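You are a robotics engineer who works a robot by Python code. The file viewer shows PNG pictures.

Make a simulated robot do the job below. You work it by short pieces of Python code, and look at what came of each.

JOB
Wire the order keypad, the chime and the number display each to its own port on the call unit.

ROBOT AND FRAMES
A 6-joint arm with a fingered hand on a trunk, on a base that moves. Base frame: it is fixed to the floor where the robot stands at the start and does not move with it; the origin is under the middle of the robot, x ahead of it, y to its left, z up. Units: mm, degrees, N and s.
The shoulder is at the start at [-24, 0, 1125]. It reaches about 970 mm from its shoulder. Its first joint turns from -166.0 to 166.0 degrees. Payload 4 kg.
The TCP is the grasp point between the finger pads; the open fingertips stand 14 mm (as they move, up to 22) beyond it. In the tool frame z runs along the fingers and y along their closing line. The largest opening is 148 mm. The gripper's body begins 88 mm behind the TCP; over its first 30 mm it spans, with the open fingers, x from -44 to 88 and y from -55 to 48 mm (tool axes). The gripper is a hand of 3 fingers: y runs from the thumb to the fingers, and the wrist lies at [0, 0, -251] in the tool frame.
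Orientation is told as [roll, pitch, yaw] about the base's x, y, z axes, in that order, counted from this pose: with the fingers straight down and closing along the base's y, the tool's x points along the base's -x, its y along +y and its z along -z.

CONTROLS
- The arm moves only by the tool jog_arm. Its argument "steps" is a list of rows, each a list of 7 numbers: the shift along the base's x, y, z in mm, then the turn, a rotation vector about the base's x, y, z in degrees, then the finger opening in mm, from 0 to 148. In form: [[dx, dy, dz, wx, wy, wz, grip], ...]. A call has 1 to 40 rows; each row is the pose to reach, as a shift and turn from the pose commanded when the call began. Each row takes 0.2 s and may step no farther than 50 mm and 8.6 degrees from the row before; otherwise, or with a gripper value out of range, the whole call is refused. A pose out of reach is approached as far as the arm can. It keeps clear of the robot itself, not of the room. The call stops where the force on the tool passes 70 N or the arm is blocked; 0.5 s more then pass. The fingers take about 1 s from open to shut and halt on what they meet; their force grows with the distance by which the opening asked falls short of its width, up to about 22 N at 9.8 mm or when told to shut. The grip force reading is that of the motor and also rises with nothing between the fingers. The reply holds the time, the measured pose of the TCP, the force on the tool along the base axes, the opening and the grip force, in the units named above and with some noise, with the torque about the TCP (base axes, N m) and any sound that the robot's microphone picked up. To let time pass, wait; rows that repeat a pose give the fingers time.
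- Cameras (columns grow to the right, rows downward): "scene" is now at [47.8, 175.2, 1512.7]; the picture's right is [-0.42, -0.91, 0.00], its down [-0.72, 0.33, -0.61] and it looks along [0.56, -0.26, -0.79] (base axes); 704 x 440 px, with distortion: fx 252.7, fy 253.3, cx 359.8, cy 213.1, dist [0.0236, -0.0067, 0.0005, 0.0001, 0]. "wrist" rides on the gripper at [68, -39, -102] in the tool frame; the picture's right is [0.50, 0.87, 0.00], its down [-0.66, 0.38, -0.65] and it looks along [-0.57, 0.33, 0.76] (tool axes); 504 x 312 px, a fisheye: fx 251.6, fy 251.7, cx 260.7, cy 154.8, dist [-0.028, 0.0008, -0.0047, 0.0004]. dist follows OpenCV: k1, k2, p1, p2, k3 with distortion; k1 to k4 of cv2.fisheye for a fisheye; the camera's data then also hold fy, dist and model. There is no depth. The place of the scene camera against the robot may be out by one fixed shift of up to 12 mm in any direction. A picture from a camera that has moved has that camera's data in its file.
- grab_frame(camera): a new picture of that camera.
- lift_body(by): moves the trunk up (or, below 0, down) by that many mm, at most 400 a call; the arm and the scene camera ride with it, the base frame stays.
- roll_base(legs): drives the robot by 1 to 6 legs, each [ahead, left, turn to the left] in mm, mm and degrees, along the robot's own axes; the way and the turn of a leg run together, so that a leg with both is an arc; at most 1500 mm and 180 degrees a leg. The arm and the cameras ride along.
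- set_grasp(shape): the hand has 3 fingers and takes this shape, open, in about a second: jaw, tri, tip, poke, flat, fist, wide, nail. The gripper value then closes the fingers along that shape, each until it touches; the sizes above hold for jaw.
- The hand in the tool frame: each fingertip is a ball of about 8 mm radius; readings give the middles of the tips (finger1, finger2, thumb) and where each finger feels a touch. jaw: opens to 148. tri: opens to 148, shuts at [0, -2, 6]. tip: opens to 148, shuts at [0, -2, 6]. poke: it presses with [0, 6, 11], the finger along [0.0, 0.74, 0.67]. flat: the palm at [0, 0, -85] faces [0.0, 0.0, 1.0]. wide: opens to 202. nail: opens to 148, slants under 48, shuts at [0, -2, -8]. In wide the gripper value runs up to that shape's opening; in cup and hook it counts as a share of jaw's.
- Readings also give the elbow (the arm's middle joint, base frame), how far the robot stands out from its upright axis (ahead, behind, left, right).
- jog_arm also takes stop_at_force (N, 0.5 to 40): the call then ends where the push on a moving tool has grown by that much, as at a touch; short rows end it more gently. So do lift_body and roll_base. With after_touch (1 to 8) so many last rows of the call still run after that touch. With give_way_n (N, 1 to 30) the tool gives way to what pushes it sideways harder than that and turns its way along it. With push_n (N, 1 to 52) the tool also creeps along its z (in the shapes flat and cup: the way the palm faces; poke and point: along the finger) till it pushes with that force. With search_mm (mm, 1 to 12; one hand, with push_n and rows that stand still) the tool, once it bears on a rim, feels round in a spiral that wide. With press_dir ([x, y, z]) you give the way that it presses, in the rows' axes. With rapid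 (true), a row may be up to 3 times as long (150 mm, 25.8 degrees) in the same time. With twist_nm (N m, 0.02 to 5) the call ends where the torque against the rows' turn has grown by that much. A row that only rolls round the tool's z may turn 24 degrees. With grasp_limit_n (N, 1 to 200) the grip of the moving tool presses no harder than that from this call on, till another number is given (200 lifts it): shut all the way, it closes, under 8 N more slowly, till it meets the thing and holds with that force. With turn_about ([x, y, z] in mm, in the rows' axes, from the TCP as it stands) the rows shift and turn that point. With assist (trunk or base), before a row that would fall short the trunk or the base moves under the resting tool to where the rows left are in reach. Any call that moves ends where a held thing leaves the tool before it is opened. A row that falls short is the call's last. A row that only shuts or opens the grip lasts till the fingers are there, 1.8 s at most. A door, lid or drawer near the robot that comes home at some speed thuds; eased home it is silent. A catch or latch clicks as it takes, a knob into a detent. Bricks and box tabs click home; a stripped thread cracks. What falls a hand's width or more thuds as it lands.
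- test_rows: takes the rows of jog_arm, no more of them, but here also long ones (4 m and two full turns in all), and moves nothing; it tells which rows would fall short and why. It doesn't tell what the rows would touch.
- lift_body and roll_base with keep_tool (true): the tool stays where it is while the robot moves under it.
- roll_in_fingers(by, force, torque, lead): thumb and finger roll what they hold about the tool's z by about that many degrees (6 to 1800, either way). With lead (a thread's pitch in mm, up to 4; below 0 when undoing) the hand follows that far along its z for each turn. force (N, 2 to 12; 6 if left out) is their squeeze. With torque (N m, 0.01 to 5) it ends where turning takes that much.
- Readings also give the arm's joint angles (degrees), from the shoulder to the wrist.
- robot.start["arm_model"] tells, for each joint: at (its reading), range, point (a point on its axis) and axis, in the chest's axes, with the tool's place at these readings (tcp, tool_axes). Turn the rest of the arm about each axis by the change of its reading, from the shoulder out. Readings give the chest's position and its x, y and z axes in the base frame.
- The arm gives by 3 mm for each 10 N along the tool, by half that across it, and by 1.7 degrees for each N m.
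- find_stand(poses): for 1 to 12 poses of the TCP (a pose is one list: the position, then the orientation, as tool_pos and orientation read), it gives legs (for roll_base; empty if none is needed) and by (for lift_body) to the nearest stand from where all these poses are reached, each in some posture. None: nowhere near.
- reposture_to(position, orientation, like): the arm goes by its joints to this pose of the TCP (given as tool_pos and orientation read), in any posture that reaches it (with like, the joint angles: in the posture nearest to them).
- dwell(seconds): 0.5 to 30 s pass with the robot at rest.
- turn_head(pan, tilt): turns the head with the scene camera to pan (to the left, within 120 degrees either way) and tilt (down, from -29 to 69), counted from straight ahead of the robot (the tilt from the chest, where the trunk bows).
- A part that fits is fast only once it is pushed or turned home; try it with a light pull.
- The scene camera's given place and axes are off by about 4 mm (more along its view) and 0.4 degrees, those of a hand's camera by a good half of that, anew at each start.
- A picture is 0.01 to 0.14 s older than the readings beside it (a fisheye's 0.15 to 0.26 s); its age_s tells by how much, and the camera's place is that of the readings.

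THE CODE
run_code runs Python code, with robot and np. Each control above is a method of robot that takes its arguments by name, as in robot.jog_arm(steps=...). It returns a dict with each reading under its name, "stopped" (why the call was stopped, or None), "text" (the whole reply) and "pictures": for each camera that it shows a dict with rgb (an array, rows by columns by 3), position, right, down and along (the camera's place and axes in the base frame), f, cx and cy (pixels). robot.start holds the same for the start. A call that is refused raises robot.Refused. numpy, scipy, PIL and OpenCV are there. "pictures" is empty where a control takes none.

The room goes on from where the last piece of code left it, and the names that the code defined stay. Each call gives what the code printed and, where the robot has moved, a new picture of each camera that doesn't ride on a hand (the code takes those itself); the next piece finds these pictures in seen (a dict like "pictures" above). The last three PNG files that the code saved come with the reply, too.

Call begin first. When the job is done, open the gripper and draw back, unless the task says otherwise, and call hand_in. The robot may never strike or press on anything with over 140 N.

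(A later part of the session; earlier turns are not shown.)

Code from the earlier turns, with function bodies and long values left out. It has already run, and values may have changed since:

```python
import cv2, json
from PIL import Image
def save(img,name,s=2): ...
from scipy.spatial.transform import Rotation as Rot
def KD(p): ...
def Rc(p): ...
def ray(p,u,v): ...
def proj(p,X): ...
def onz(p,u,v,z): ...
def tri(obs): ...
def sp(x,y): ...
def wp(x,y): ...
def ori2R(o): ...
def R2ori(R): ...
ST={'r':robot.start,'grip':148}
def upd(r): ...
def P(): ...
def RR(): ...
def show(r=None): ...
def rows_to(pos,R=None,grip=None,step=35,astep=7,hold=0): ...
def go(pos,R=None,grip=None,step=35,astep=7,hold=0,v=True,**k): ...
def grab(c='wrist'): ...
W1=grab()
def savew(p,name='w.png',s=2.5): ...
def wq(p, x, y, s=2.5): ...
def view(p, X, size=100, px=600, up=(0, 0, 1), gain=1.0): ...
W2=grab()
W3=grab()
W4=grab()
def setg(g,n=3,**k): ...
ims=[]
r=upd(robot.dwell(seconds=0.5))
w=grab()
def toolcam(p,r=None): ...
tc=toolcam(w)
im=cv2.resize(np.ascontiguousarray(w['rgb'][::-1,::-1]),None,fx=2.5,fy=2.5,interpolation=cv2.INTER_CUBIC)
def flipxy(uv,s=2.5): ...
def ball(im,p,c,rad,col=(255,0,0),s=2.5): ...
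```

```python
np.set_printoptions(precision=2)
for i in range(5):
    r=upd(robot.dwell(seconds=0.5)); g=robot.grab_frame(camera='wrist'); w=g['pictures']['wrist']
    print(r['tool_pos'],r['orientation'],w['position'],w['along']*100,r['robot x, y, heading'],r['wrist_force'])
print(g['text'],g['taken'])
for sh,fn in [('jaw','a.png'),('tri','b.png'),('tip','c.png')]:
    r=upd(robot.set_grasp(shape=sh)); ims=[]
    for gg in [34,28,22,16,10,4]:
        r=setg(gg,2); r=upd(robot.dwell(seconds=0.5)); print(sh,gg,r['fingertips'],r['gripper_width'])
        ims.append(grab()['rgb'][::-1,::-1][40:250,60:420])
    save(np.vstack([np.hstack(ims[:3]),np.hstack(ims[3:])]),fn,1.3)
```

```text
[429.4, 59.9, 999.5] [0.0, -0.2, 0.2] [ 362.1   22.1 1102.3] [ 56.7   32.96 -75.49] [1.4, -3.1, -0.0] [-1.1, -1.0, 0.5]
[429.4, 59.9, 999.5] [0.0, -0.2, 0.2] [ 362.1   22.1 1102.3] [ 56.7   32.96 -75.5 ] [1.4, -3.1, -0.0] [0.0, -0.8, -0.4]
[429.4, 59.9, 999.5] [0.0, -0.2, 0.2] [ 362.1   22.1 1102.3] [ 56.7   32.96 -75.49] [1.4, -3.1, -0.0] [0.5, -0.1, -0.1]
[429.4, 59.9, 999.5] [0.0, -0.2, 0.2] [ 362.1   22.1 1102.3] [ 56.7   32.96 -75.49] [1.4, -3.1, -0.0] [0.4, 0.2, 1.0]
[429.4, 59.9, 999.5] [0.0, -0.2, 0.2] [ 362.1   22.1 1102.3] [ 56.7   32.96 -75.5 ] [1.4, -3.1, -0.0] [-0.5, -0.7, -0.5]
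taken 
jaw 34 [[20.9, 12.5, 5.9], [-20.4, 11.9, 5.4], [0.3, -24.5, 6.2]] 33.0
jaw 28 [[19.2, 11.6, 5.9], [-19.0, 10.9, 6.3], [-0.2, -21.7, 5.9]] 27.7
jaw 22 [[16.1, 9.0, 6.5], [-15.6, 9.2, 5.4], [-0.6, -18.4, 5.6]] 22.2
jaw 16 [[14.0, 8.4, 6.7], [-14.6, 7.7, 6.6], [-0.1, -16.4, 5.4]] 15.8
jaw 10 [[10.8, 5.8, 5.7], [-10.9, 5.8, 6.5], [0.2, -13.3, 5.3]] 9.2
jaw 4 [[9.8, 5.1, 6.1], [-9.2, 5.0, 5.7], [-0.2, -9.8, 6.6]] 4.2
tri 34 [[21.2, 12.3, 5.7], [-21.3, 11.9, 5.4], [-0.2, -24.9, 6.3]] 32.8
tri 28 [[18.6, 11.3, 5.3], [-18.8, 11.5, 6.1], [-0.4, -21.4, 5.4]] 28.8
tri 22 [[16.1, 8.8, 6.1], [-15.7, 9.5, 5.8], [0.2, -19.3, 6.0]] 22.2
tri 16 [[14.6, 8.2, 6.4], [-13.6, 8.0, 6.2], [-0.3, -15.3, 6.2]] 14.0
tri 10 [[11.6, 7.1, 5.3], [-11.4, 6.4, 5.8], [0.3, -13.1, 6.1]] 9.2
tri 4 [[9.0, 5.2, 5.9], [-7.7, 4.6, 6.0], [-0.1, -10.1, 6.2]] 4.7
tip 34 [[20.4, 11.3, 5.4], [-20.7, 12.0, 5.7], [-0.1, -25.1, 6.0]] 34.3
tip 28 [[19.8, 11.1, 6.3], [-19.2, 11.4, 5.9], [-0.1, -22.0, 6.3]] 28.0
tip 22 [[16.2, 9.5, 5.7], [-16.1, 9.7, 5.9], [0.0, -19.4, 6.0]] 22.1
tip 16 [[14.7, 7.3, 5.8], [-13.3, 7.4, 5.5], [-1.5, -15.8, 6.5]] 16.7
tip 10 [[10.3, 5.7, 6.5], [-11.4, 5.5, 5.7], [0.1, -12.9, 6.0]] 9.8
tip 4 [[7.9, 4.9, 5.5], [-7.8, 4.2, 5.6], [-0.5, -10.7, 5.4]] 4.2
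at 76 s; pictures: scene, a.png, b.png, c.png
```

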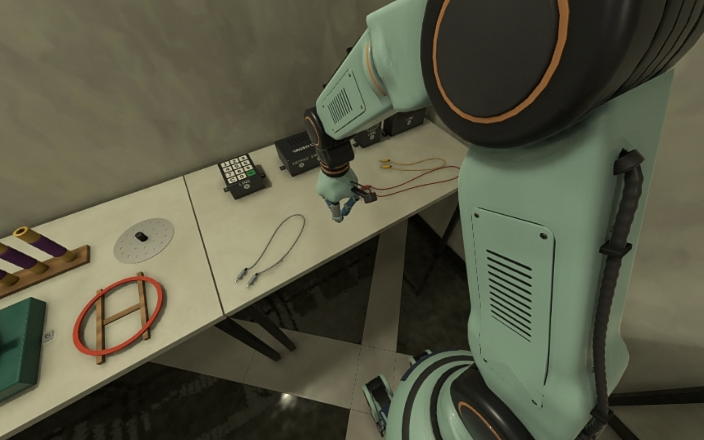

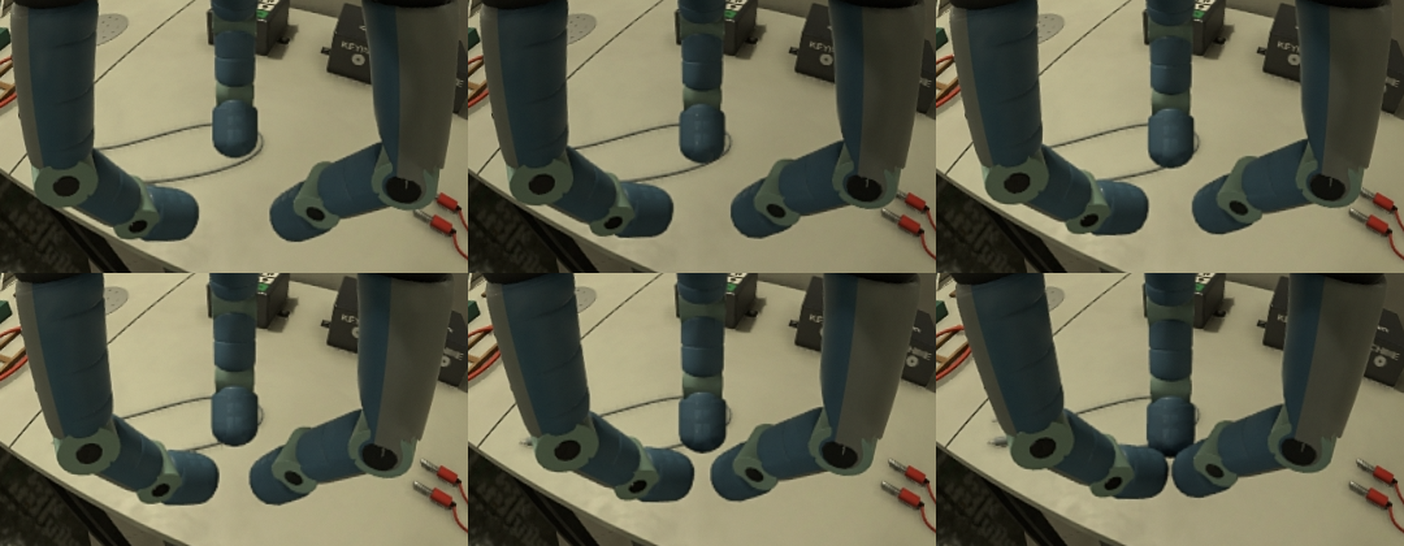

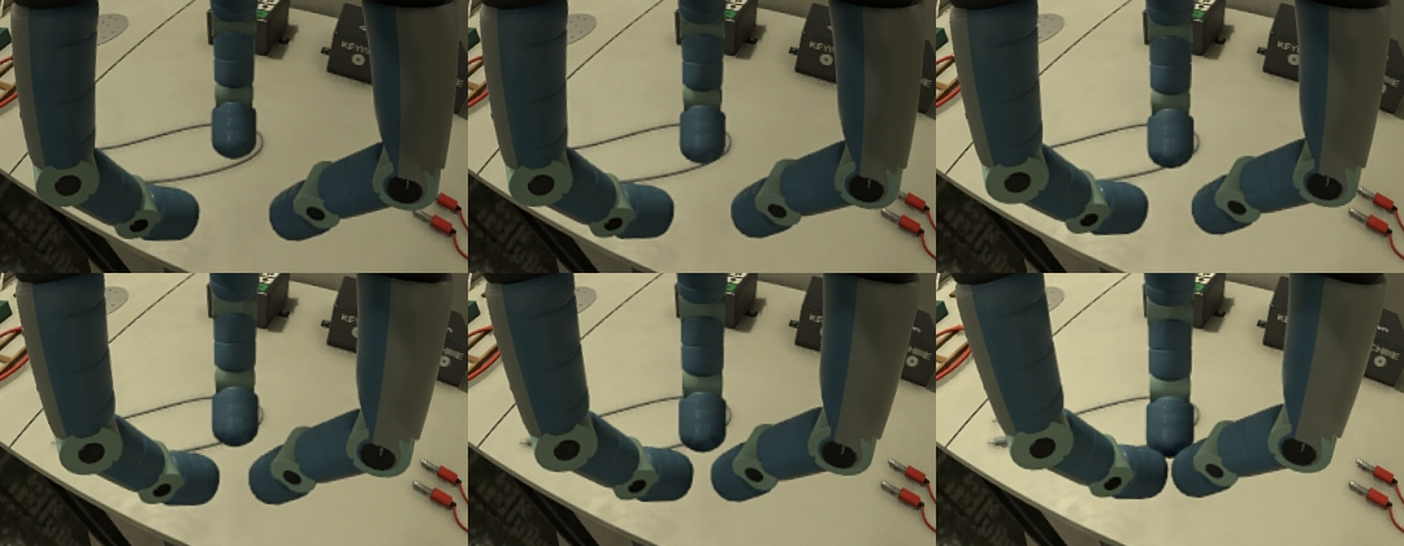

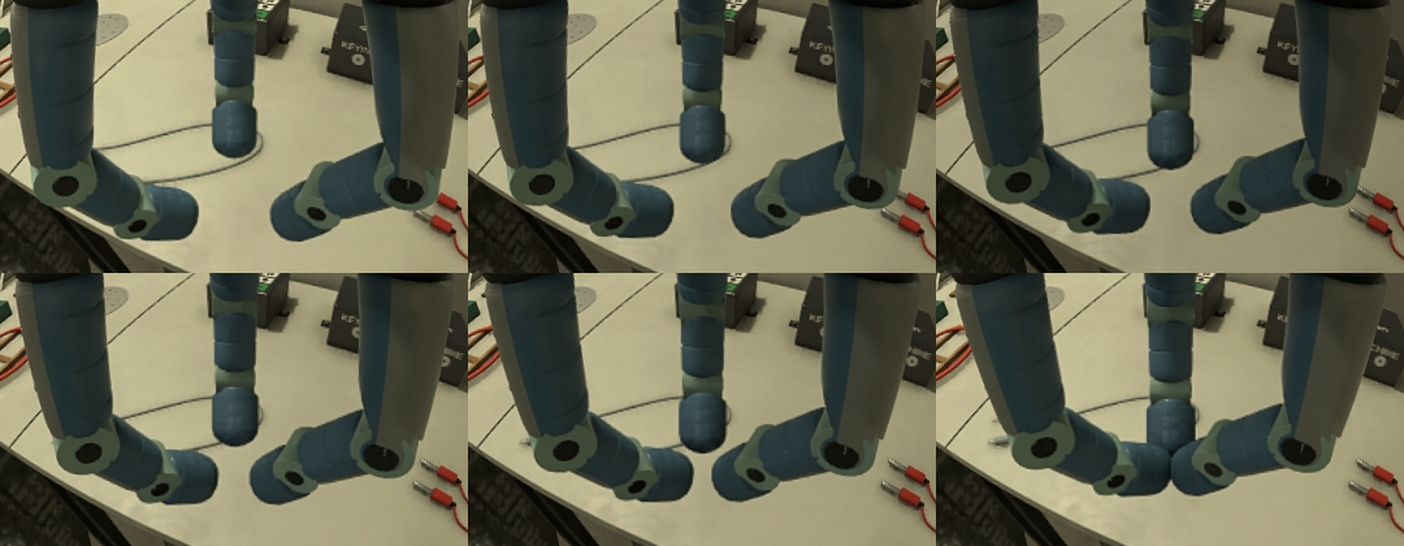

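```python
np.set_printoptions(precision=1)
def Rlean(psi,th,top=30,roll=0):
    # top: tool azimuth (deg) of the finger that is on top. finger1=30, finger2=150, thumb=-90
    ps,t=np.radians([psi,th]); f=np.array([np.cos(ps),np.sin(ps),0]); up=np.array([0,0,1.])
    z=f*np.sin(t)-up*np.cos(t); tt=f*np.cos(t)+up*np.sin(t); s=np.cross(z,tt)
    a=np.radians(top)
    x=tt*np.cos(a)-s*np.sin(a); y=tt*np.sin(a)+s*np.cos(a)
    R=np.stack([x,y,z],1)
    return Rot.from_rotvec(f*np.radians(roll)).as_matrix()@R
print(R2ori(Rlean(0,0)),R2ori(Rlean(7,50)))
V=[]
def shot(n=3,keep=True,dw=0.6):
    r=upd(robot.dwell(seconds=dw))
    ps=[grab() for _ in range(n)]
    p=dict(ps[-1]); p['rgb']=np.clip(np.mean([q['rgb'] for q in ps],0)+.5,0,255).astype(np.uint8)
    p['tp']=P(); p['tR']=RR(); p['J']=r['joint angles']; p['tips']=r['fingertips']
    if keep: V.append(p)
    return p
r=upd(robot.set_grasp(shape='tri')); ST['grip']=148
go([560,30,960],ori2R([0,0,-25])); shot()
go([600,-130,900],ori2R([0,0,-22])); shot()
go([640,0,930],Rlean(7,25,150)); shot()
go([640,-60,960],Rlean(7,10,90)); shot()
go([700,-30,930],Rlean(7,45,30)); shot()
for p in V: print(toolcam(p,{'orientation':R2ori(p['tR']),'tool_pos':p['tp']})['position'])
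def sheet(ps,name='w.png',s=1.3,nc=2):
    ims=[p['rgb'][::-1,::-1] for p in ps]
    while len(ims)%nc: ims.append(ims[0]*0)
    save(np.vstack([np.hstack(ims[i:i+nc]) for i in range(0,len(ims),nc)]),name,s)
sheet(V)
```

```text
[   0.    0. -150.] [  30.8   41.6 -131.1]
t 78.8 pos [560.2, 32.1, 959.6] ori [-0.1, 0.0, -25.1] F [0.2, 0.2, 0.0] M [0.01, 0.02, 0.0] w 147.0 gf 0.0 stop None J [-3.2, 34.8, 0.0, 82.3, -0.5, 55.2, -61.5]
t 81.0 pos [600.0, -130.2, 899.1] ori [0.0, 0.3, -22.3] F [-0.3, 0.0, 0.1] M [0.02, -0.02, 0.01] w 147.0 gf 0.1 stop None J [12.1, 47.7, 0.0, 68.2, 1.9, 57.1, -80.8]
t 82.8 pos [638.9, -1.8, 930.7] ori [13.3, -21.4, -25.4] F [-0.9, -0.7, -0.2] M [-0.02, 0.02, 0.03] w 147.0 gf 0.0 stop None J [1.6, 35.7, 0.0, 91.0, 10.8, 21.3, -77.8]
t 85.6 pos [640.1, -57.2, 959.5] ori [10.0, 0.0, -83.0] F [-0.3, -0.5, 0.1] M [0.01, -0.03, 0.0] w 147.0 gf 0.1 stop None J [6.1, 41.0, 0.0, 71.0, 4.1, 50.9, -15.3]
t 88.8 pos [699.7, -32.0, 928.8] ori [26.4, 37.7, -133.8] F [0.1, 0.3, -0.3] M [0.01, 0.0, 0.03] w 147.0 gf 0.1 stop None J [5.5, 40.0, 0.0, 93.1, 118.4, 10.5, -67.1]
[  67.6  -38.6 -103.4]
[  68.7  -40.  -101.8]
[  67.8  -40.  -103.1]
[  66.5  -38.8 -103.4]
[  70.2  -40.  -102.1]
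at 89 s; pictures: scene, w.png
```

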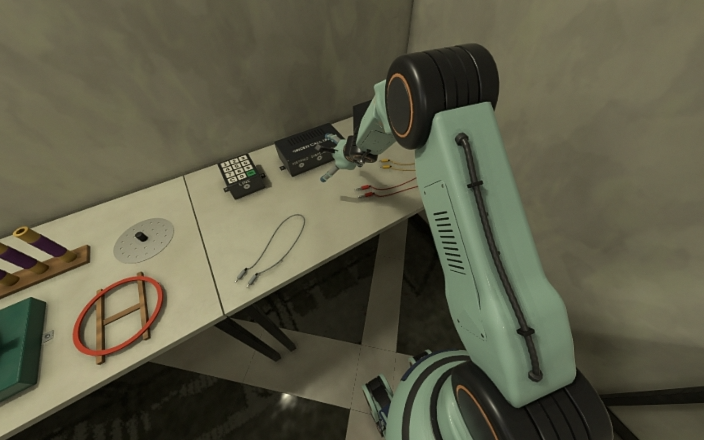

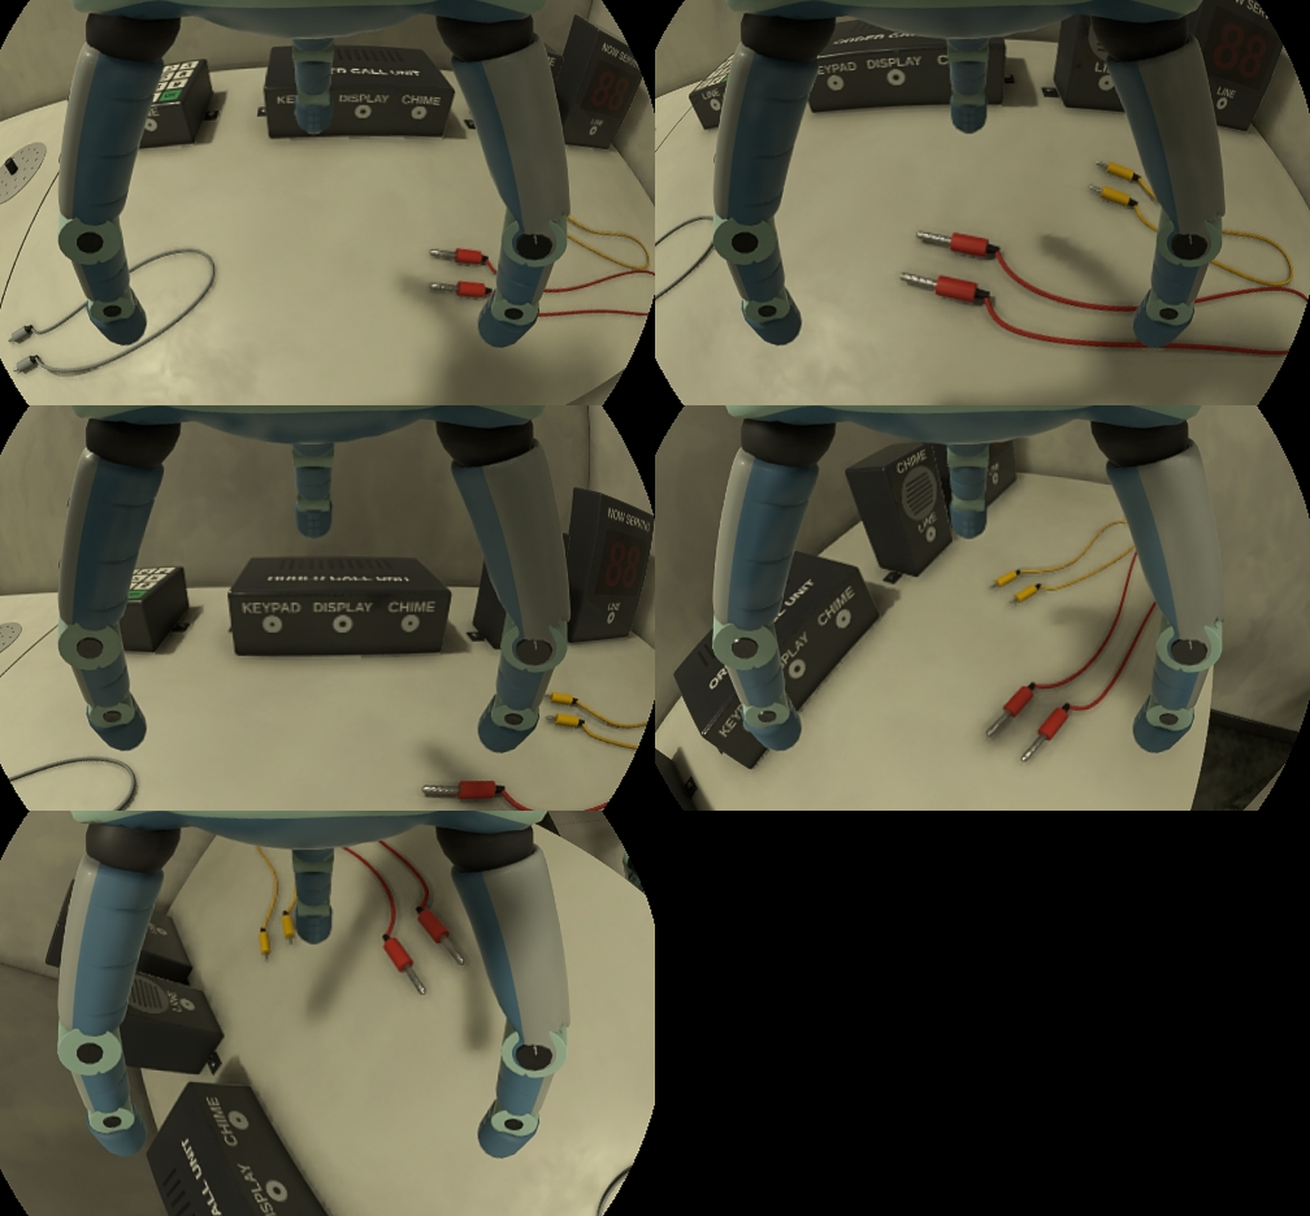

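```python
go([640,0,930],Rlean(7,25,150))
go([690,0,890],Rlean(7,25,150)); shot()
go([690,-230,900],Rlean(7,25,150)); shot()
go([730,-380,910],Rlean(0,30,150)); shot()
go([680,-100,930],Rlean(7,25,150))
go([660,230,900],Rlean(12,25,150)); shot()
sheet(V[-4:])
```

```text
t 93.3 pos [642.6, 1.5, 932.7] ori [13.2, -21.6, -25.0] F [-0.3, -0.2, -0.4] M [0.01, 0.0, -0.01] w 147.0 gf 0.1 stop None J [1.3, 36.0, 0.0, 90.2, 10.4, 21.6, -77.6]
t 94.2 pos [689.9, -2.8, 888.3] ori [13.1, -21.5, -25.6] F [0.8, 1.0, -0.4] M [0.0, -0.02, 0.01] w 147.0 gf 0.0 stop None J [1.3, 46.3, 0.0, 77.5, 8.9, 24.1, -75.6]
t 96.6 pos [691.1, -227.9, 902.3] ori [13.2, -21.5, -25.6] F [0.2, 0.0, 0.1] M [-0.02, -0.01, 0.01] w 147.0 gf 0.1 stop None J [21.8, 52.7, 0.0, 62.5, 24.0, 37.6, -104.6]
t 98.8 pos [722.7, -361.3, 904.9] ori [15.4, -24.9, -32.7] F [0.1, -0.4, -1.1] M [0.01, -0.05, 0.01] w 147.0 gf 0.1 stop None J [30.4, 76.7, 0.0, 14.5, 21.1, 58.2, -97.3]
t 101.6 pos [681.1, -102.1, 933.8] ori [13.2, -21.6, -25.5] F [-0.1, 0.0, -0.1] M [-0.01, -0.01, -0.02] w 147.0 gf 0.1 stop None J [11.0, 42.7, 0.0, 77.3, 18.0, 29.7, -91.6]
t 104.0 pos [659.0, 229.0, 898.4] ori [13.0, -21.4, -20.8] F [0.1, -0.2, -0.3] M [-0.04, 0.01, 0.04] w 147.0 gf 0.1 stop None J [-20.0, 47.0, 0.0, 75.6, -13.2, 26.4, -41.8]
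at 105 s; pictures: scene, w.png
```

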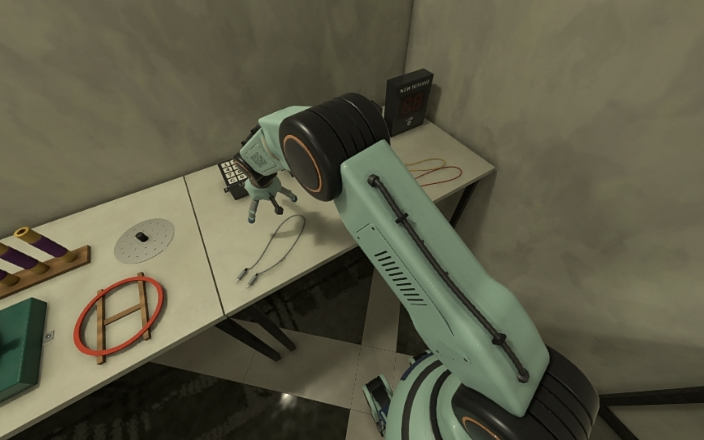

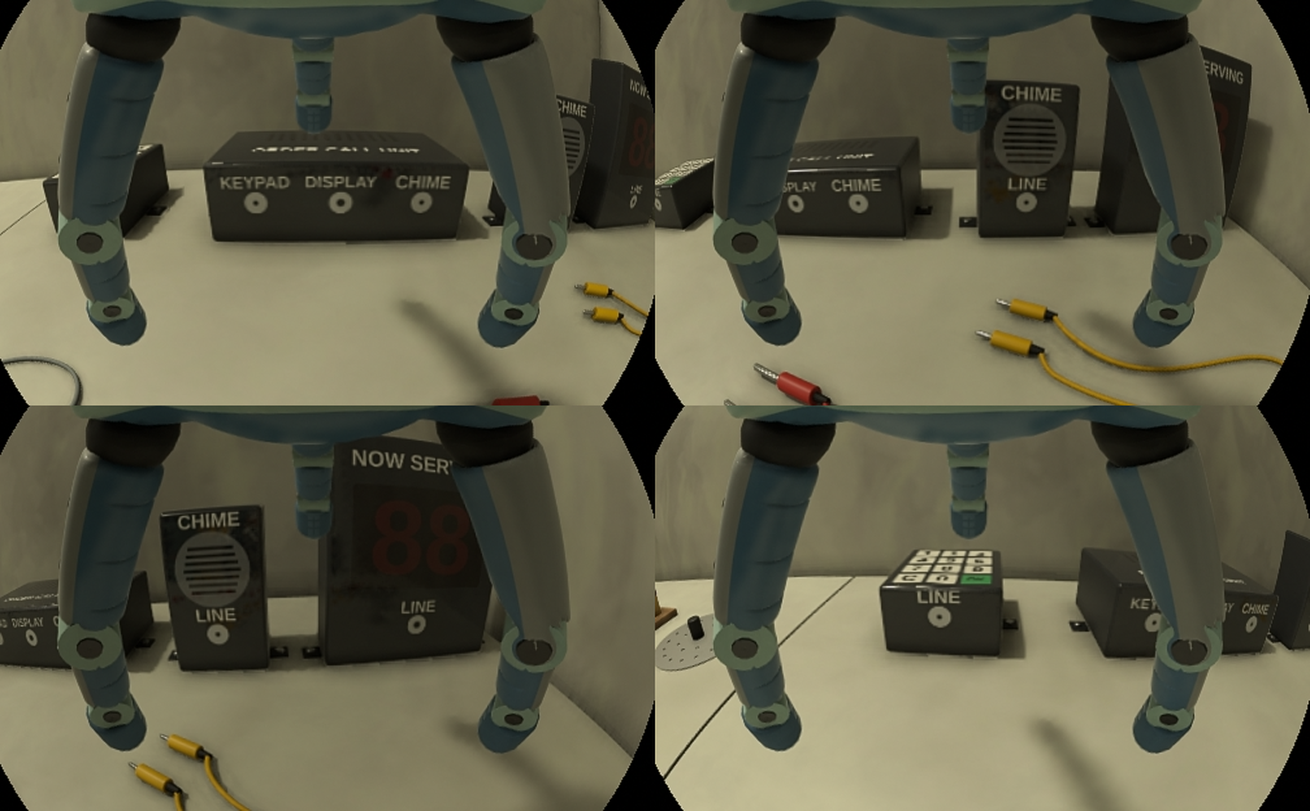

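```python
SK={'kp':np.array([800,270,836.]),'KEY':np.array([839,70,836.]),'DIS':np.array([848,-8,836.]),'CHI':np.array([858,-87,836.]),'chime':np.array([883,-268,836.]),'disp':np.array([905,-469,836.])}
def faceview(p,C,psi=7,size=40,px=200):
    ps=np.radians(psi); r=np.array([np.sin(ps),-np.cos(ps),0]); d=np.array([0,0,-1.])
    g=(np.arange(px)-(px-1)/2)/px*size
    U,Vv=np.meshgrid(g,g); Q=np.array(C,float)+U[...,None]*r+Vv[...,None]*d
    m=proj(p,Q.reshape(-1,3)).reshape(px,px,2).astype(np.float32)
    return cv2.remap(np.ascontiguousarray(p['rgb']),m[...,0],m[...,1],cv2.INTER_CUBIC),Q
rowsI=[]
for n,C in SK.items():
    rowsI.append(np.hstack([faceview(p,C,size=60,px=140)[0] for p in V]))
save(np.vstack(rowsI),'w.png',1)
```

```text
at 105 s; pictures: w.png
```

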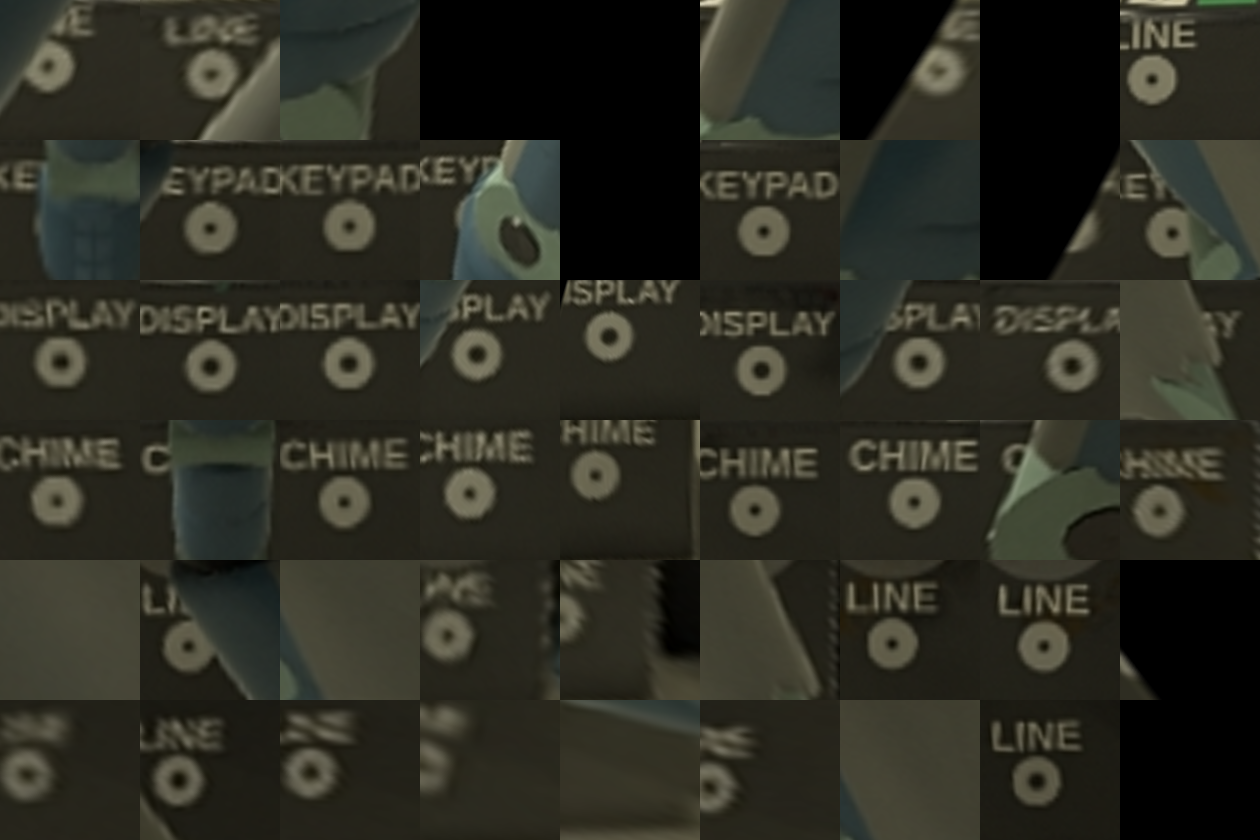

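```python
from scipy.optimize import least_squares
def findring(p,C,psi=7,size=70,rin=2.0):
    px=int(size*5); im,Q=faceview(p,C,psi,size,px)
    g=im.astype(np.float32).mean(2)
    k=np.arange(-65,66)/5.; U,Vv=np.meshgrid(k,k); rr=np.hypot(U,Vv)
    T=cv2.GaussianBlur(((rr<11)&(rr>rin)).astype(np.float32),(0,0),3)
    m=cv2.matchTemplate(g,T,cv2.TM_CCOEFF_NORMED); m[~np.isfinite(m)]=0
    i,j=np.unravel_index(m.argmax(),m.shape)
    return Q[i+65,j+65],m.max()
OB=[]
for n,C in SK.items():
    for i,p in enumerate(V):
        X,sc=findring(p,C,rin=3.4 if n in('DIS','disp') else 2)
        if sc>0.88 and np.dot(X-p['position'],p['along'])>0: OB.append((i,n,proj(p,X)[0])); print(n,i,round(float(sc),2),end='; ')
def cent(p,X,col):
    im=p['rgb'].astype(float); R_,G_,B_=im[...,0],im[...,1],im[...,2]
    if col=='r': m=(R_>1.8*G_)&(R_>60)
    else: m=(B_<0.4*R_)&(G_>0.6*R_)&(R_>60)
    m=cv2.morphologyEx(m.astype(np.uint8),cv2.MORPH_OPEN,np.ones((4,4),np.uint8))
    n,lab,st,ce=cv2.connectedComponentsWithStats(m)
    uv=proj(p,X)[0]
    if n<2: return None
    d=np.linalg.norm(ce[1:]-uv,axis=1); k=d.argmin()
    return (ce[k+1],st[k+1,4]) if d[k]<10 else None
PL={'r1':np.array([654,-128,807.]),'r2':np.array([618,-125,807.]),'y1':np.array([755,-266,807.]),'y2':np.array([721,-254,807.])}
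good={'r1':[0,1,2,3,4,6],'r2':[0,1,3,4],'y1':[1,3,4,5,6,7],'y2':[1,3,5,6,7]}
for n,X in PL.items():
    for i in good[n]:
        c=cent(V[i],X,n[0])
        if c is not None: OB.append((i,n,c[0])); print(n,i,c[1],end='; ')
names=list(SK)+list(PL); X0=np.array([{**SK,**PL}[n] for n in names])
def corr(p,x,mode):
    q=dict(p)
    if mode=='cam': R=Rc(p); o=np.array(p['position'])
    else: R=p['tR']@RCT; o=p['tp']+p['tR']@np.array([68,-39,-102.])
    o=o+R@x[:3]; R=R@Rot.from_rotvec(np.radians(x[3:6])).as_matrix()
    q['position']=o;q['right'],q['down'],q['along']=R.T
    return q
RCT=Rot.from_matrix(np.array([p['tR'].T@Rc(p) for p in V])).mean().as_matrix()
print()
np.set_printoptions(precision=2)
for mode in('cam','tool'):
    def res(x):
        Xs=x[6:].reshape(-1,3); qs=[corr(p,x,mode) for p in V]
        return np.concatenate([proj(qs[i],Xs[names.index(n)])[0]-uv for i,n,uv in OB]+[x[:3]/3*.5,x[3:6]/.4*.5])
    so=least_squares(res,np.r_[np.zeros(6),X0.ravel()],loss='soft_l1')
    print(mode,so.x[:6],'rms',np.sqrt(np.mean(so.fun[:-6]**2))); print(dict(zip(names,so.x[6:].reshape(-1,3))))
    for i in range(len(V)): print(i,[ (n,np.round(so.fun[2*k:2*k+2],1).tolist()) for k,(ii,n,uv) in enumerate(OB) if ii==i])
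```

```text
kp 0 0.91; kp 8 0.96; KEY 1 0.98; KEY 2 0.98; KEY 5 0.98; DIS 0 0.97; DIS 1 0.97; DIS 2 0.97; DIS 3 0.97; DIS 4 0.95; DIS 5 0.97; DIS 6 0.97; DIS 7 0.97; CHI 0 0.97; CHI 2 0.98; CHI 3 0.97; CHI 4 0.95; CHI 5 0.98; CHI 6 0.98; CHI 8 0.97; chime 1 0.92; chime 3 0.95; chime 6 0.98; chime 7 0.98; disp 0 0.94; disp 1 0.95; disp 2 0.95; disp 7 0.95; r1 1 373; r1 6 406; r2 1 440; y1 6 299; y1 7 259; y2 6 375; y2 7 285; 
cam [-0.09  6.37 -1.3   0.27  0.04 -0.14] rms 0.5778269835200304
{'kp': array([817.  , 292.2 , 828.16]), 'KEY': array([846.87,  74.08, 828.94]), 'DIS': array([858.37,  -4.33, 829.3 ]), 'CHI': array([869.2 , -83.31, 829.35]), 'chime': array([ 894.36, -261.24,  828.87]), 'disp': array([ 922.5 , -468.89,  829.37]), 'r1': array([ 661.07, -119.21,  799.05]), 'r2': array([749.14, -83.44, 526.5 ]), 'y1': array([ 771.  , -261.17,  793.41]), 'y2': array([ 734.4 , -248.62,  793.86])}
0 [('kp', [-0.3, -0.5]), ('DIS', [-0.2, -0.0]), ('CHI', [-0.1, -0.0]), ('disp', [-0.4, -0.0])]
1 [('KEY', [0.1, 0.1]), ('DIS', [0.2, 0.4]), ('chime', [-0.2, 0.2]), ('disp', [-0.8, 0.1]), ('r1', [0.1, 0.6]), ('r2', [0.0, 0.0])]
2 [('KEY', [1.1, -0.6]), ('DIS', [1.8, -0.4]), ('CHI', [2.1, -0.7]), ('disp', [1.4, -1.4])]
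3 [('DIS', [-0.1, -0.4]), ('CHI', [-0.0, -0.3]), ('chime', [0.2, 0.1])]
4 [('DIS', [-0.0, 0.2]), ('CHI', [0.0, 0.2])]
5 [('KEY', [-0.8, 0.4]), ('DIS', [-0.5, 1.0]), ('CHI', [-0.5, 1.1])]
6 [('DIS', [-0.5, -0.7]), ('CHI', [-0.3, -0.7]), ('chime', [-0.1, -0.8]), ('r1', [0.1, -0.6]), ('y1', [-0.0, -0.4]), ('y2', [-0.0, -0.2])]
7 [('DIS', [-0.0, 0.2]), ('chime', [0.2, 0.3]), ('disp', [0.1, 0.4]), ('y1', [-0.0, 0.4]), ('y2', [-0.0, 0.2])]
8 [('kp', [0.1, 0.4]), ('CHI', [-0.1, 0.9])]
tool [ 0.94  3.68  0.18 -0.05 -0.21  0.14] rms 0.45863726225139095
{'kp': array([821.97, 294.02, 825.14]), 'KEY': array([849.36,  73.15, 827.37]), 'DIS': array([859.12,  -5.94, 827.76]), 'CHI': array([869.3 , -84.88, 827.54]), 'chime': array([ 894.87, -262.38,  826.87]), 'disp': array([ 919.14, -469.23,  828.36]), 'r1': array([ 663.18, -118.4 ,  795.18]), 'r2': array([ 599.74, -120.66,  846.84]), 'y1': array([ 772.1 , -261.42,  790.3 ]), 'y2': array([ 735.52, -248.67,  790.58])}
0 [('kp', [0.2, 0.3]), ('DIS', [-0.2, 0.5]), ('CHI', [0.0, 0.2]), ('disp', [-0.1, 0.0])]
1 [('KEY', [-0.1, -0.1]), ('DIS', [-0.1, -0.1]), ('chime', [0.0, 0.0]), ('disp', [-0.7, -0.1]), ('r1', [0.1, 0.7]), ('r2', [-0.0, 0.0])]
2 [('KEY', [0.2, -0.5]), ('DIS', [0.5, -0.5]), ('CHI', [0.8, -0.9]), ('disp', [0.7, -0.9])]
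3 [('DIS', [-1.0, 0.3]), ('CHI', [-1.1, 0.2]), ('chime', [0.2, 0.2])]
4 [('DIS', [0.0, -0.3]), ('CHI', [0.1, -0.1])]
5 [('KEY', [-0.1, 0.5]), ('DIS', [0.1, 0.8]), ('CHI', [0.2, 0.7])]
6 [('DIS', [-0.3, -0.8]), ('CHI', [-0.2, -1.0]), ('chime', [-0.2, -0.7]), ('r1', [0.1, -0.6]), ('y1', [-0.0, -0.4]), ('y2', [-0.0, -0.3])]
7 [('DIS', [0.3, 0.2]), ('chime', [0.2, 0.4]), ('disp', [0.1, 0.4]), ('y1', [-0.0, 0.4]), ('y2', [-0.0, 0.3])]
8 [('kp', [-0.1, -0.2]), ('CHI', [-0.2, 1.3])]
at 105 s; pictures: none, as the robot has not moved
```

```python
np.set_printoptions(precision=1)
AM=robot.start['arm_model']; IDX=[0,1,3,4,5,6]
def fk(J,chest=None):
    r=ST['r']; cp=np.array(r['chest position']) if chest is None else chest[0]; cR=np.array(r['chest axes']).T if chest is None else chest[1]
    R=np.eye(3);t=np.zeros(3);pts=[]
    for i in IDX:
        a=np.array(AM['axis'][i]);a=a/np.linalg.norm(a);p=np.array(AM['point'][i])
        pts.append(cp+cR@(R@p+t))
        Ri=Rot.from_rotvec(a*np.radians(J[i]-AM['at'][i])).as_matrix()
        t=R@(p-Ri@p)+t; R=R@Ri
    return cp+cR@(R@np.array(AM['tcp'])+t), cR@R@np.array(AM['tool_axes']).T, pts
print(fk(ST['r']['joint angles'])[:2],P(),RR())
def ik(pos,R,J0,chest=None):
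    def f(x):
        J=np.zeros(7);J[IDX]=x; p,Rr,_=fk(J,chest)
        return np.r_[p-pos,Rot.from_matrix(Rr@R.T).as_rotvec()*300]
    s=least_squares(f,np.array(J0,float)[IDX]); J=np.zeros(7);J[IDX]=(s.x+180)%360-180
    return J,np.linalg.norm(s.fun)
SK={'kp':np.array([820,293,828.]),'KEY':np.array([849,73.3,828]),'DIS':np.array([859,-5.5,828]),'CHI':np.array([869.3,-84.5,828]),'chime':np.array([894.7,-262,828]),'disp':np.array([920.5,-469,828])}
cp0=np.array(robot.start['chest position']);cR0=np.array(robot.start['chest axes']).T
f7=np.array([np.cos(np.radians(7.3)),np.sin(np.radians(7.3)),0])
for d in [(0,0,0),(120,0,0),(120,0,-200),(120,-200,0),(0,0,-250),(120,200,0)]:
    print(d)
    for n,C in SK.items():
        J,e=ik(C-f7*30,Rlean(7.3,50),[0,45,0,80,20,20,40],(cp0+d,cR0)); print('  ',n,J,round(e,1))
print(ST['r']['text'])
```

```text
(array([659.1, 228.2, 899. ]), array([[-0.9,  0.3,  0.4],
       [ 0.3,  0.9,  0.1],
       [-0.4,  0.2, -0.9]])) [658.4 229.5 899.4] [[-0.9  0.3  0.4]
 [ 0.3  0.9  0.1]
 [-0.4  0.2 -0.9]]
(0, 0, 0)
   kp [-22.6  72.1   0.   46.6 109.2 -14.2 -42.2] 0.0
   KEY [ -3.9  66.9   0.   57.2 -55.4  -2.8 112.7] 0.0
   DIS [  2.9  68.6   0.   53.3 -96.7  -8.1 150.5] 0.0
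   CHI [  9.3  72.8   0.   44.   64.   15.  -13. ] 0.0
   chime [21.7 88.2  0.  12.1 46.1 31.   2.2] 39.8
   disp [ 32.2  88.5   0.   12.1  55.3  30.2 -10.9] 145.0
(120, 0, 0)
   kp [-27.1  56.6   0.   84.2  47.1 -23.8  25.6] 0.0
   KEY [ -4.7  52.7   0.   92.8  -4.1 -23.   61.6] 0.0
   DIS [  3.5  53.4   0.   90.6 -22.5 -22.7  74.3] 0.0
   CHI [ 11.3  55.5   0.   85.4 -42.3 -22.6  89.1] 0.0
   chime [ 26.1  66.4   0.   60.   88.8  27.2 -48.8] 0.0
   disp [ 37.9  89.1   0.   12.1  56.3  40.3 -14.7] 60.0
(120, 0, -200)
   kp [-28.3  35.2   0.   87.6  94.7 -18.3 -24. ] 0.0
   KEY [ -5.   30.    0.   96.1 -21.2  -3.9  79.1] 0.0
   DIS [  3.6  31.1   0.   93.9 -76.1  -8.9 129.2] 0.0
   CHI [ 11.8  33.9   0.   88.8  85.9  15.5 -37. ] 0.0
   chime [ 27.2  46.9   0.   64.3  62.3  32.  -19.2] 0.0
   disp [39.4 74.5  0.  12.1 47.4 51.2 -1. ] 49.6
(120, -200, 0)
   kp [-41.9  75.5   0.   42.3 107.6 -30.8 -30.6] 0.0
   KEY [-24.2  58.3   0.   79.5  47.2 -20.3  23.1] 0.0
   DIS [-16.6  56.    0.   84.6  26.  -19.5  39.6] 0.0
   CHI [ -8.8  55.    0.   86.6   5.5 -19.2  54.8] 0.0
   chime [  8.7  57.6   0.   79.8 136.6  18.9 -87.7] 0.0
   disp [ 25.7  71.3   0.   48.8  76.7  27.6 -34.9] 0.0
(0, 0, -250)
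   kp [-23.7  50.1   0.   49.  -31.6  28.2  96.7] 0.0
   KEY [-4.1 44.3  0.  59.2  6.6 19.1 51.3] 0.0
   DIS [ 3.  46.3  0.  55.4 21.5 22.6 33.7] 0.0
   CHI [ 9.8 50.8  0.  46.5 29.1 29.4 24. ] 0.0
   chime [22.8 69.4  0.  12.1 33.3 46.2 19. ] 33.7
   disp [33.8 72.4  0.  12.1 44.3 40.9  4.8] 134.5
(120, 200, 0)
   kp [ -7.1  50.6   0.   98.9   1.  -27.   58.3] 0.0
   KEY [ 15.8  54.7   0.   87.8 -47.7 -25.8  91.1] 0.0
   DIS [ 22.8  58.7   0.   78.3 112.4  26.6 -72.8] 0.0
   CHI [ 28.9  64.8   0.   64.4  92.   29.4 -54.4] 0.0
   chime [ 39.   89.2   0.   12.1  56.4  43.  -15.4] 39.4
   disp [ 46.2  89.4   0.   12.1  60.6  36.8 -22.3] 176.7
time_s: 104.6
tool_pos: [658.4, 229.5, 899.4]
orientation: [13.1, -21.3, -20.8]
wrist_force: [0.2, -0.2, -0.5]
mean force: [0.33, 0.19, 0.36]
moment: [0.03, -0.02, 0.03]
gripper_width: 147.0
gripper_force: 0.1
shape: tri
fingertips: [[71.5, 41.2, 6.0], [-70.8, 41.1, 6.9], [0.2, -81.4, 5.9]]
joint angles: [-19.9, 46.9, 0.0, 75.7, -13.0, 26.2, -42.1]
elbow: [286.0, 103.1, 1317.2]
trunk travel left (down, up): [-275.0, 42.0]
robot x, y, heading: [1.4, -3.1, -0.0]
stands out: [746.0, 276.0, 355.0, 260.0]
chest position: [-53.2, -1.1, 1131.8]
chest axes: [[0.9915, 0.0, -0.1302], [0.0, 1.0, 0.0], [0.1302, 0.0, 0.9915]]
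head pan, tilt: [-24.7, 52.2]
at 105 s; pictures: none, as the robot has not moved
```

```python
go([640,60,900],Rlean(7,10,150),grip=24)
go([700,40,830],Rlean(7,0,150))
r=go([700,40,778],step=5,stop_at_force=3)
print(r['text'])
r=upd(robot.dwell(seconds=1)); print(r['text'])
p=shot(keep=False); savew(p)
```

```text
t 106.1 pos [640.2, 60.3, 899.6] ori [5.3, -8.7, -23.1] F [-0.8, 0.1, -0.5] M [0.01, -0.02, -0.02] w 68.7 gf 0.1 stop None J [-5.1, 45.7, 0.0, 73.5, -0.2, 43.3, -62.2]
t 107.6 pos [698.4, 39.4, 832.9] ori [-0.1, -0.4, -23.1] F [-0.3, 0.6, -0.7] M [0.0, 0.02, 0.01] w 21.5 gf 0.1 stop None J [-3.2, 77.8, 0.0, 15.7, -0.6, 78.4, -63.6]
t 108.7 pos [696.2, 39.3, 810.8] ori [-0.1, -0.5, -23.1] F [0.1, 0.2, -0.6] M [-0.01, -0.02, 0.01] w 23.5 gf 0.2 stop None J [-3.3, 79.7, 0.0, 14.9, -0.7, 77.2, -63.5]
time_s: 108.7
tool_pos: [696.2, 39.3, 810.8]
orientation: [-0.1, -0.5, -23.1]
wrist_force: [0.1, 0.2, -0.6]
moment: [-0.01, -0.02, 0.01]
gripper_width: 23.5
gripper_force: 0.2
shape: tri
fingertips: [[18.1, 10.3, 6.1], [-17.6, 10.1, 5.9], [0.3, -20.0, 6.4]]
joint angles: [-3.3, 79.7, 0.0, 14.9, -0.7, 77.2, -63.5]
elbow: [349.5, 22.7, 1100.6]
out of reach, approached as far as the arm can: row 5 (row 5: the arm is stretched; short by 6.0 mm and 0.0 degrees)
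joints allow a turn about the tool's z of: [230.0, -100.0]
trunk travel left (down, up): [-275.0, 42.0]
robot x, y, heading: [1.4, -3.1, -0.0]
stands out: [759.0, 281.0, 355.0, 260.0]
chest position: [-55.1, 1.4, 1124.8]
chest axes: [[0.9907, 0.0, -0.1364], [0.0, 1.0, 0.0], [0.1364, 0.0, 0.9907]]
head pan, tilt: [-24.7, 52.2]
time_s: 109.7
tool_pos: [696.3, 39.3, 811.0]
orientation: [-0.1, -0.5, -23.1]
wrist_force: [-0.2, -0.7, -0.1]
mean force: [0.0, 0.08, 0.13]
moment: [0.02, -0.02, -0.03]
gripper_width: 23.5
gripper_force: 0.1
shape: tri
fingertips: [[18.1, 10.3, 6.1], [-17.6, 10.1, 5.9], [0.3, -20.0, 6.4]]
joint angles: [-3.3, 79.6, 0.0, 14.9, -0.7, 77.2, -63.5]
elbow: [347.7, 20.9, 1100.8]
trunk travel left (down, up): [-275.0, 42.0]
robot x, y, heading: [1.4, -3.1, -0.0]
stands out: [759.0, 281.0, 355.0, 260.0]
chest position: [-55.0, 1.4, 1124.8]
chest axes: [[0.9907, 0.0, -0.1364], [0.0, 1.0, 0.0], [0.1364, 0.0, 0.9907]]
head pan, tilt: [-24.7, 52.2]
at 110 s; pictures: scene, w.png
```

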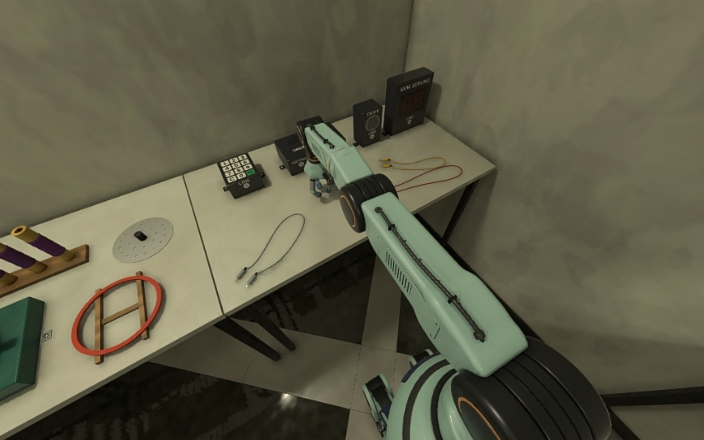

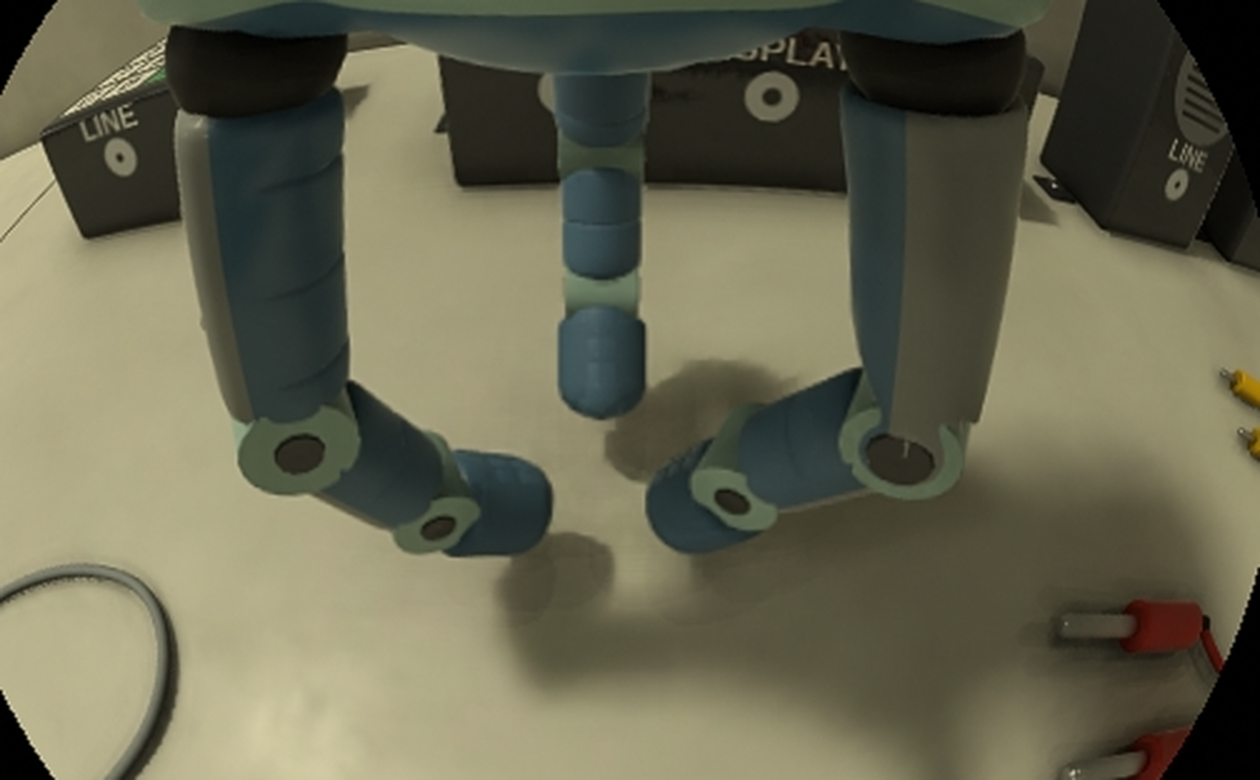

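```python
go([600,-100,1000],Rlean(7,0,150))
r=upd(robot.turn_head(pan=0,tilt=69)); robot.dwell(seconds=0.5); s=grab('scene'); save(s['rgb'],'s.png',2)
S1=s; print(s['position'])
```

```text
t 112.5 pos [599.0, -100.2, 999.2] ori [0.4, 0.1, -23.2] F [0.0, 0.4, -0.8] M [0.02, 0.01, 0.01] w 23.5 gf 0.1 stop None J [9.6, 39.4, 0.0, 66.3, 1.8, 66.7, -77.1]
[  33.2  210.  1490.1]
at 114 s; pictures: scene, s.png
```

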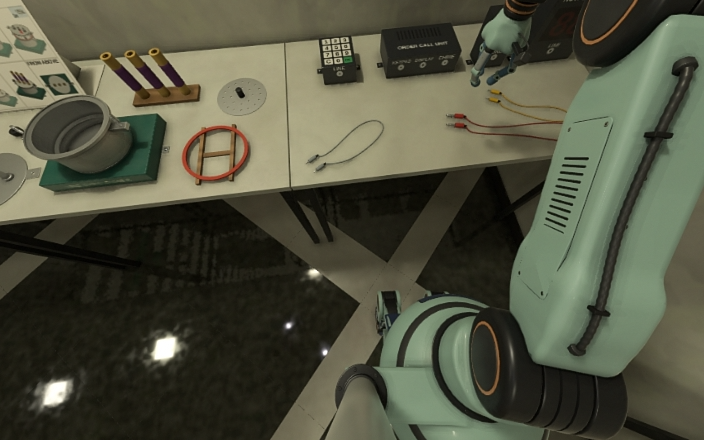

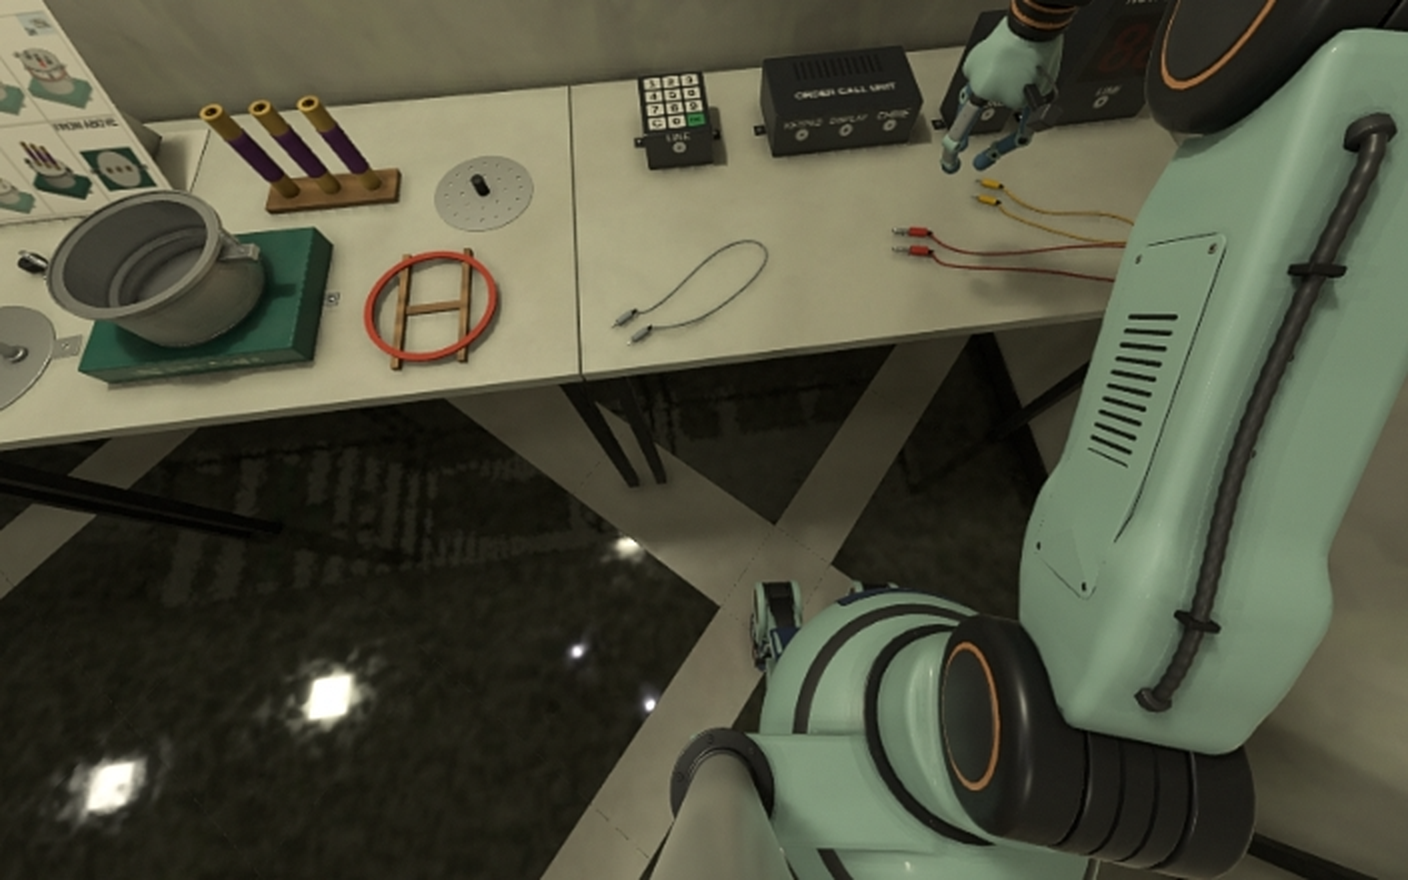

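```python
print('wheel',onz(S1,388,291,150),'trunk',onz(S1,445,295,850),'leg',onz(S1,328,241,0),'edge',onz(S1,291,187,788),onz(S1,500,163,788))
XC=np.array([0.5,3.0,0.1,-0.05,-0.1,0.1])
def tcam(x=None):
    x=XC if x is None else x
    q=dict(V[0]); q['tR']=np.eye(3); q['tp']=np.zeros(3); return corr(q,x,'tool')
TC=tcam()
def onplane(p,u,v,n,d):
    o,dd=ray(p,u,v); return o+dd*(d-o@n)/(dd@n)
for nm,az,pts in [('f1',30,[(300,454),(438,527)]),('th',-90,[(900,461),(732,502)])]:
    a=np.radians(az); rad=np.array([np.cos(a),np.sin(a),0]); n=np.array([np.sin(a),-np.cos(a),0]); 
    if n@TC['position']<0:n=-n
    for x,y in pts:
        X=onplane(*wq(TC,x,y),n,9.5); print(nm,'r',round(X@rad,1),'z',round(X[2],1))
im=cv2.resize(np.ascontiguousarray(p['rgb'][::-1,::-1]),None,fx=2.5,fy=2.5,interpolation=cv2.INTER_CUBIC)
for az in(30,150,-90):
    a=np.radians(az); c=[20.4*np.cos(a),20.4*np.sin(a),6]
    ball(im,TC,c,8);ball(im,TC,c,9.5,(255,255,0))
Image.fromarray(im[250:650,350:850]).resize((1250,1000),Image.LANCZOS).save('w.png')
```

```text
wheel [132.7  67.1 150. ] trunk [ 72.1   5.3 850. ] leg [432.6 403.2   0. ] edge [393.3 423.6 788. ] [ 479.3 -239.1  788. ]
f1 r 51.6 z -43.2
f1 r 38.5 z -13.4
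th r 49.8 z -40.1
th r 29.1 z -14.0
at 114 s; pictures: w.png
```

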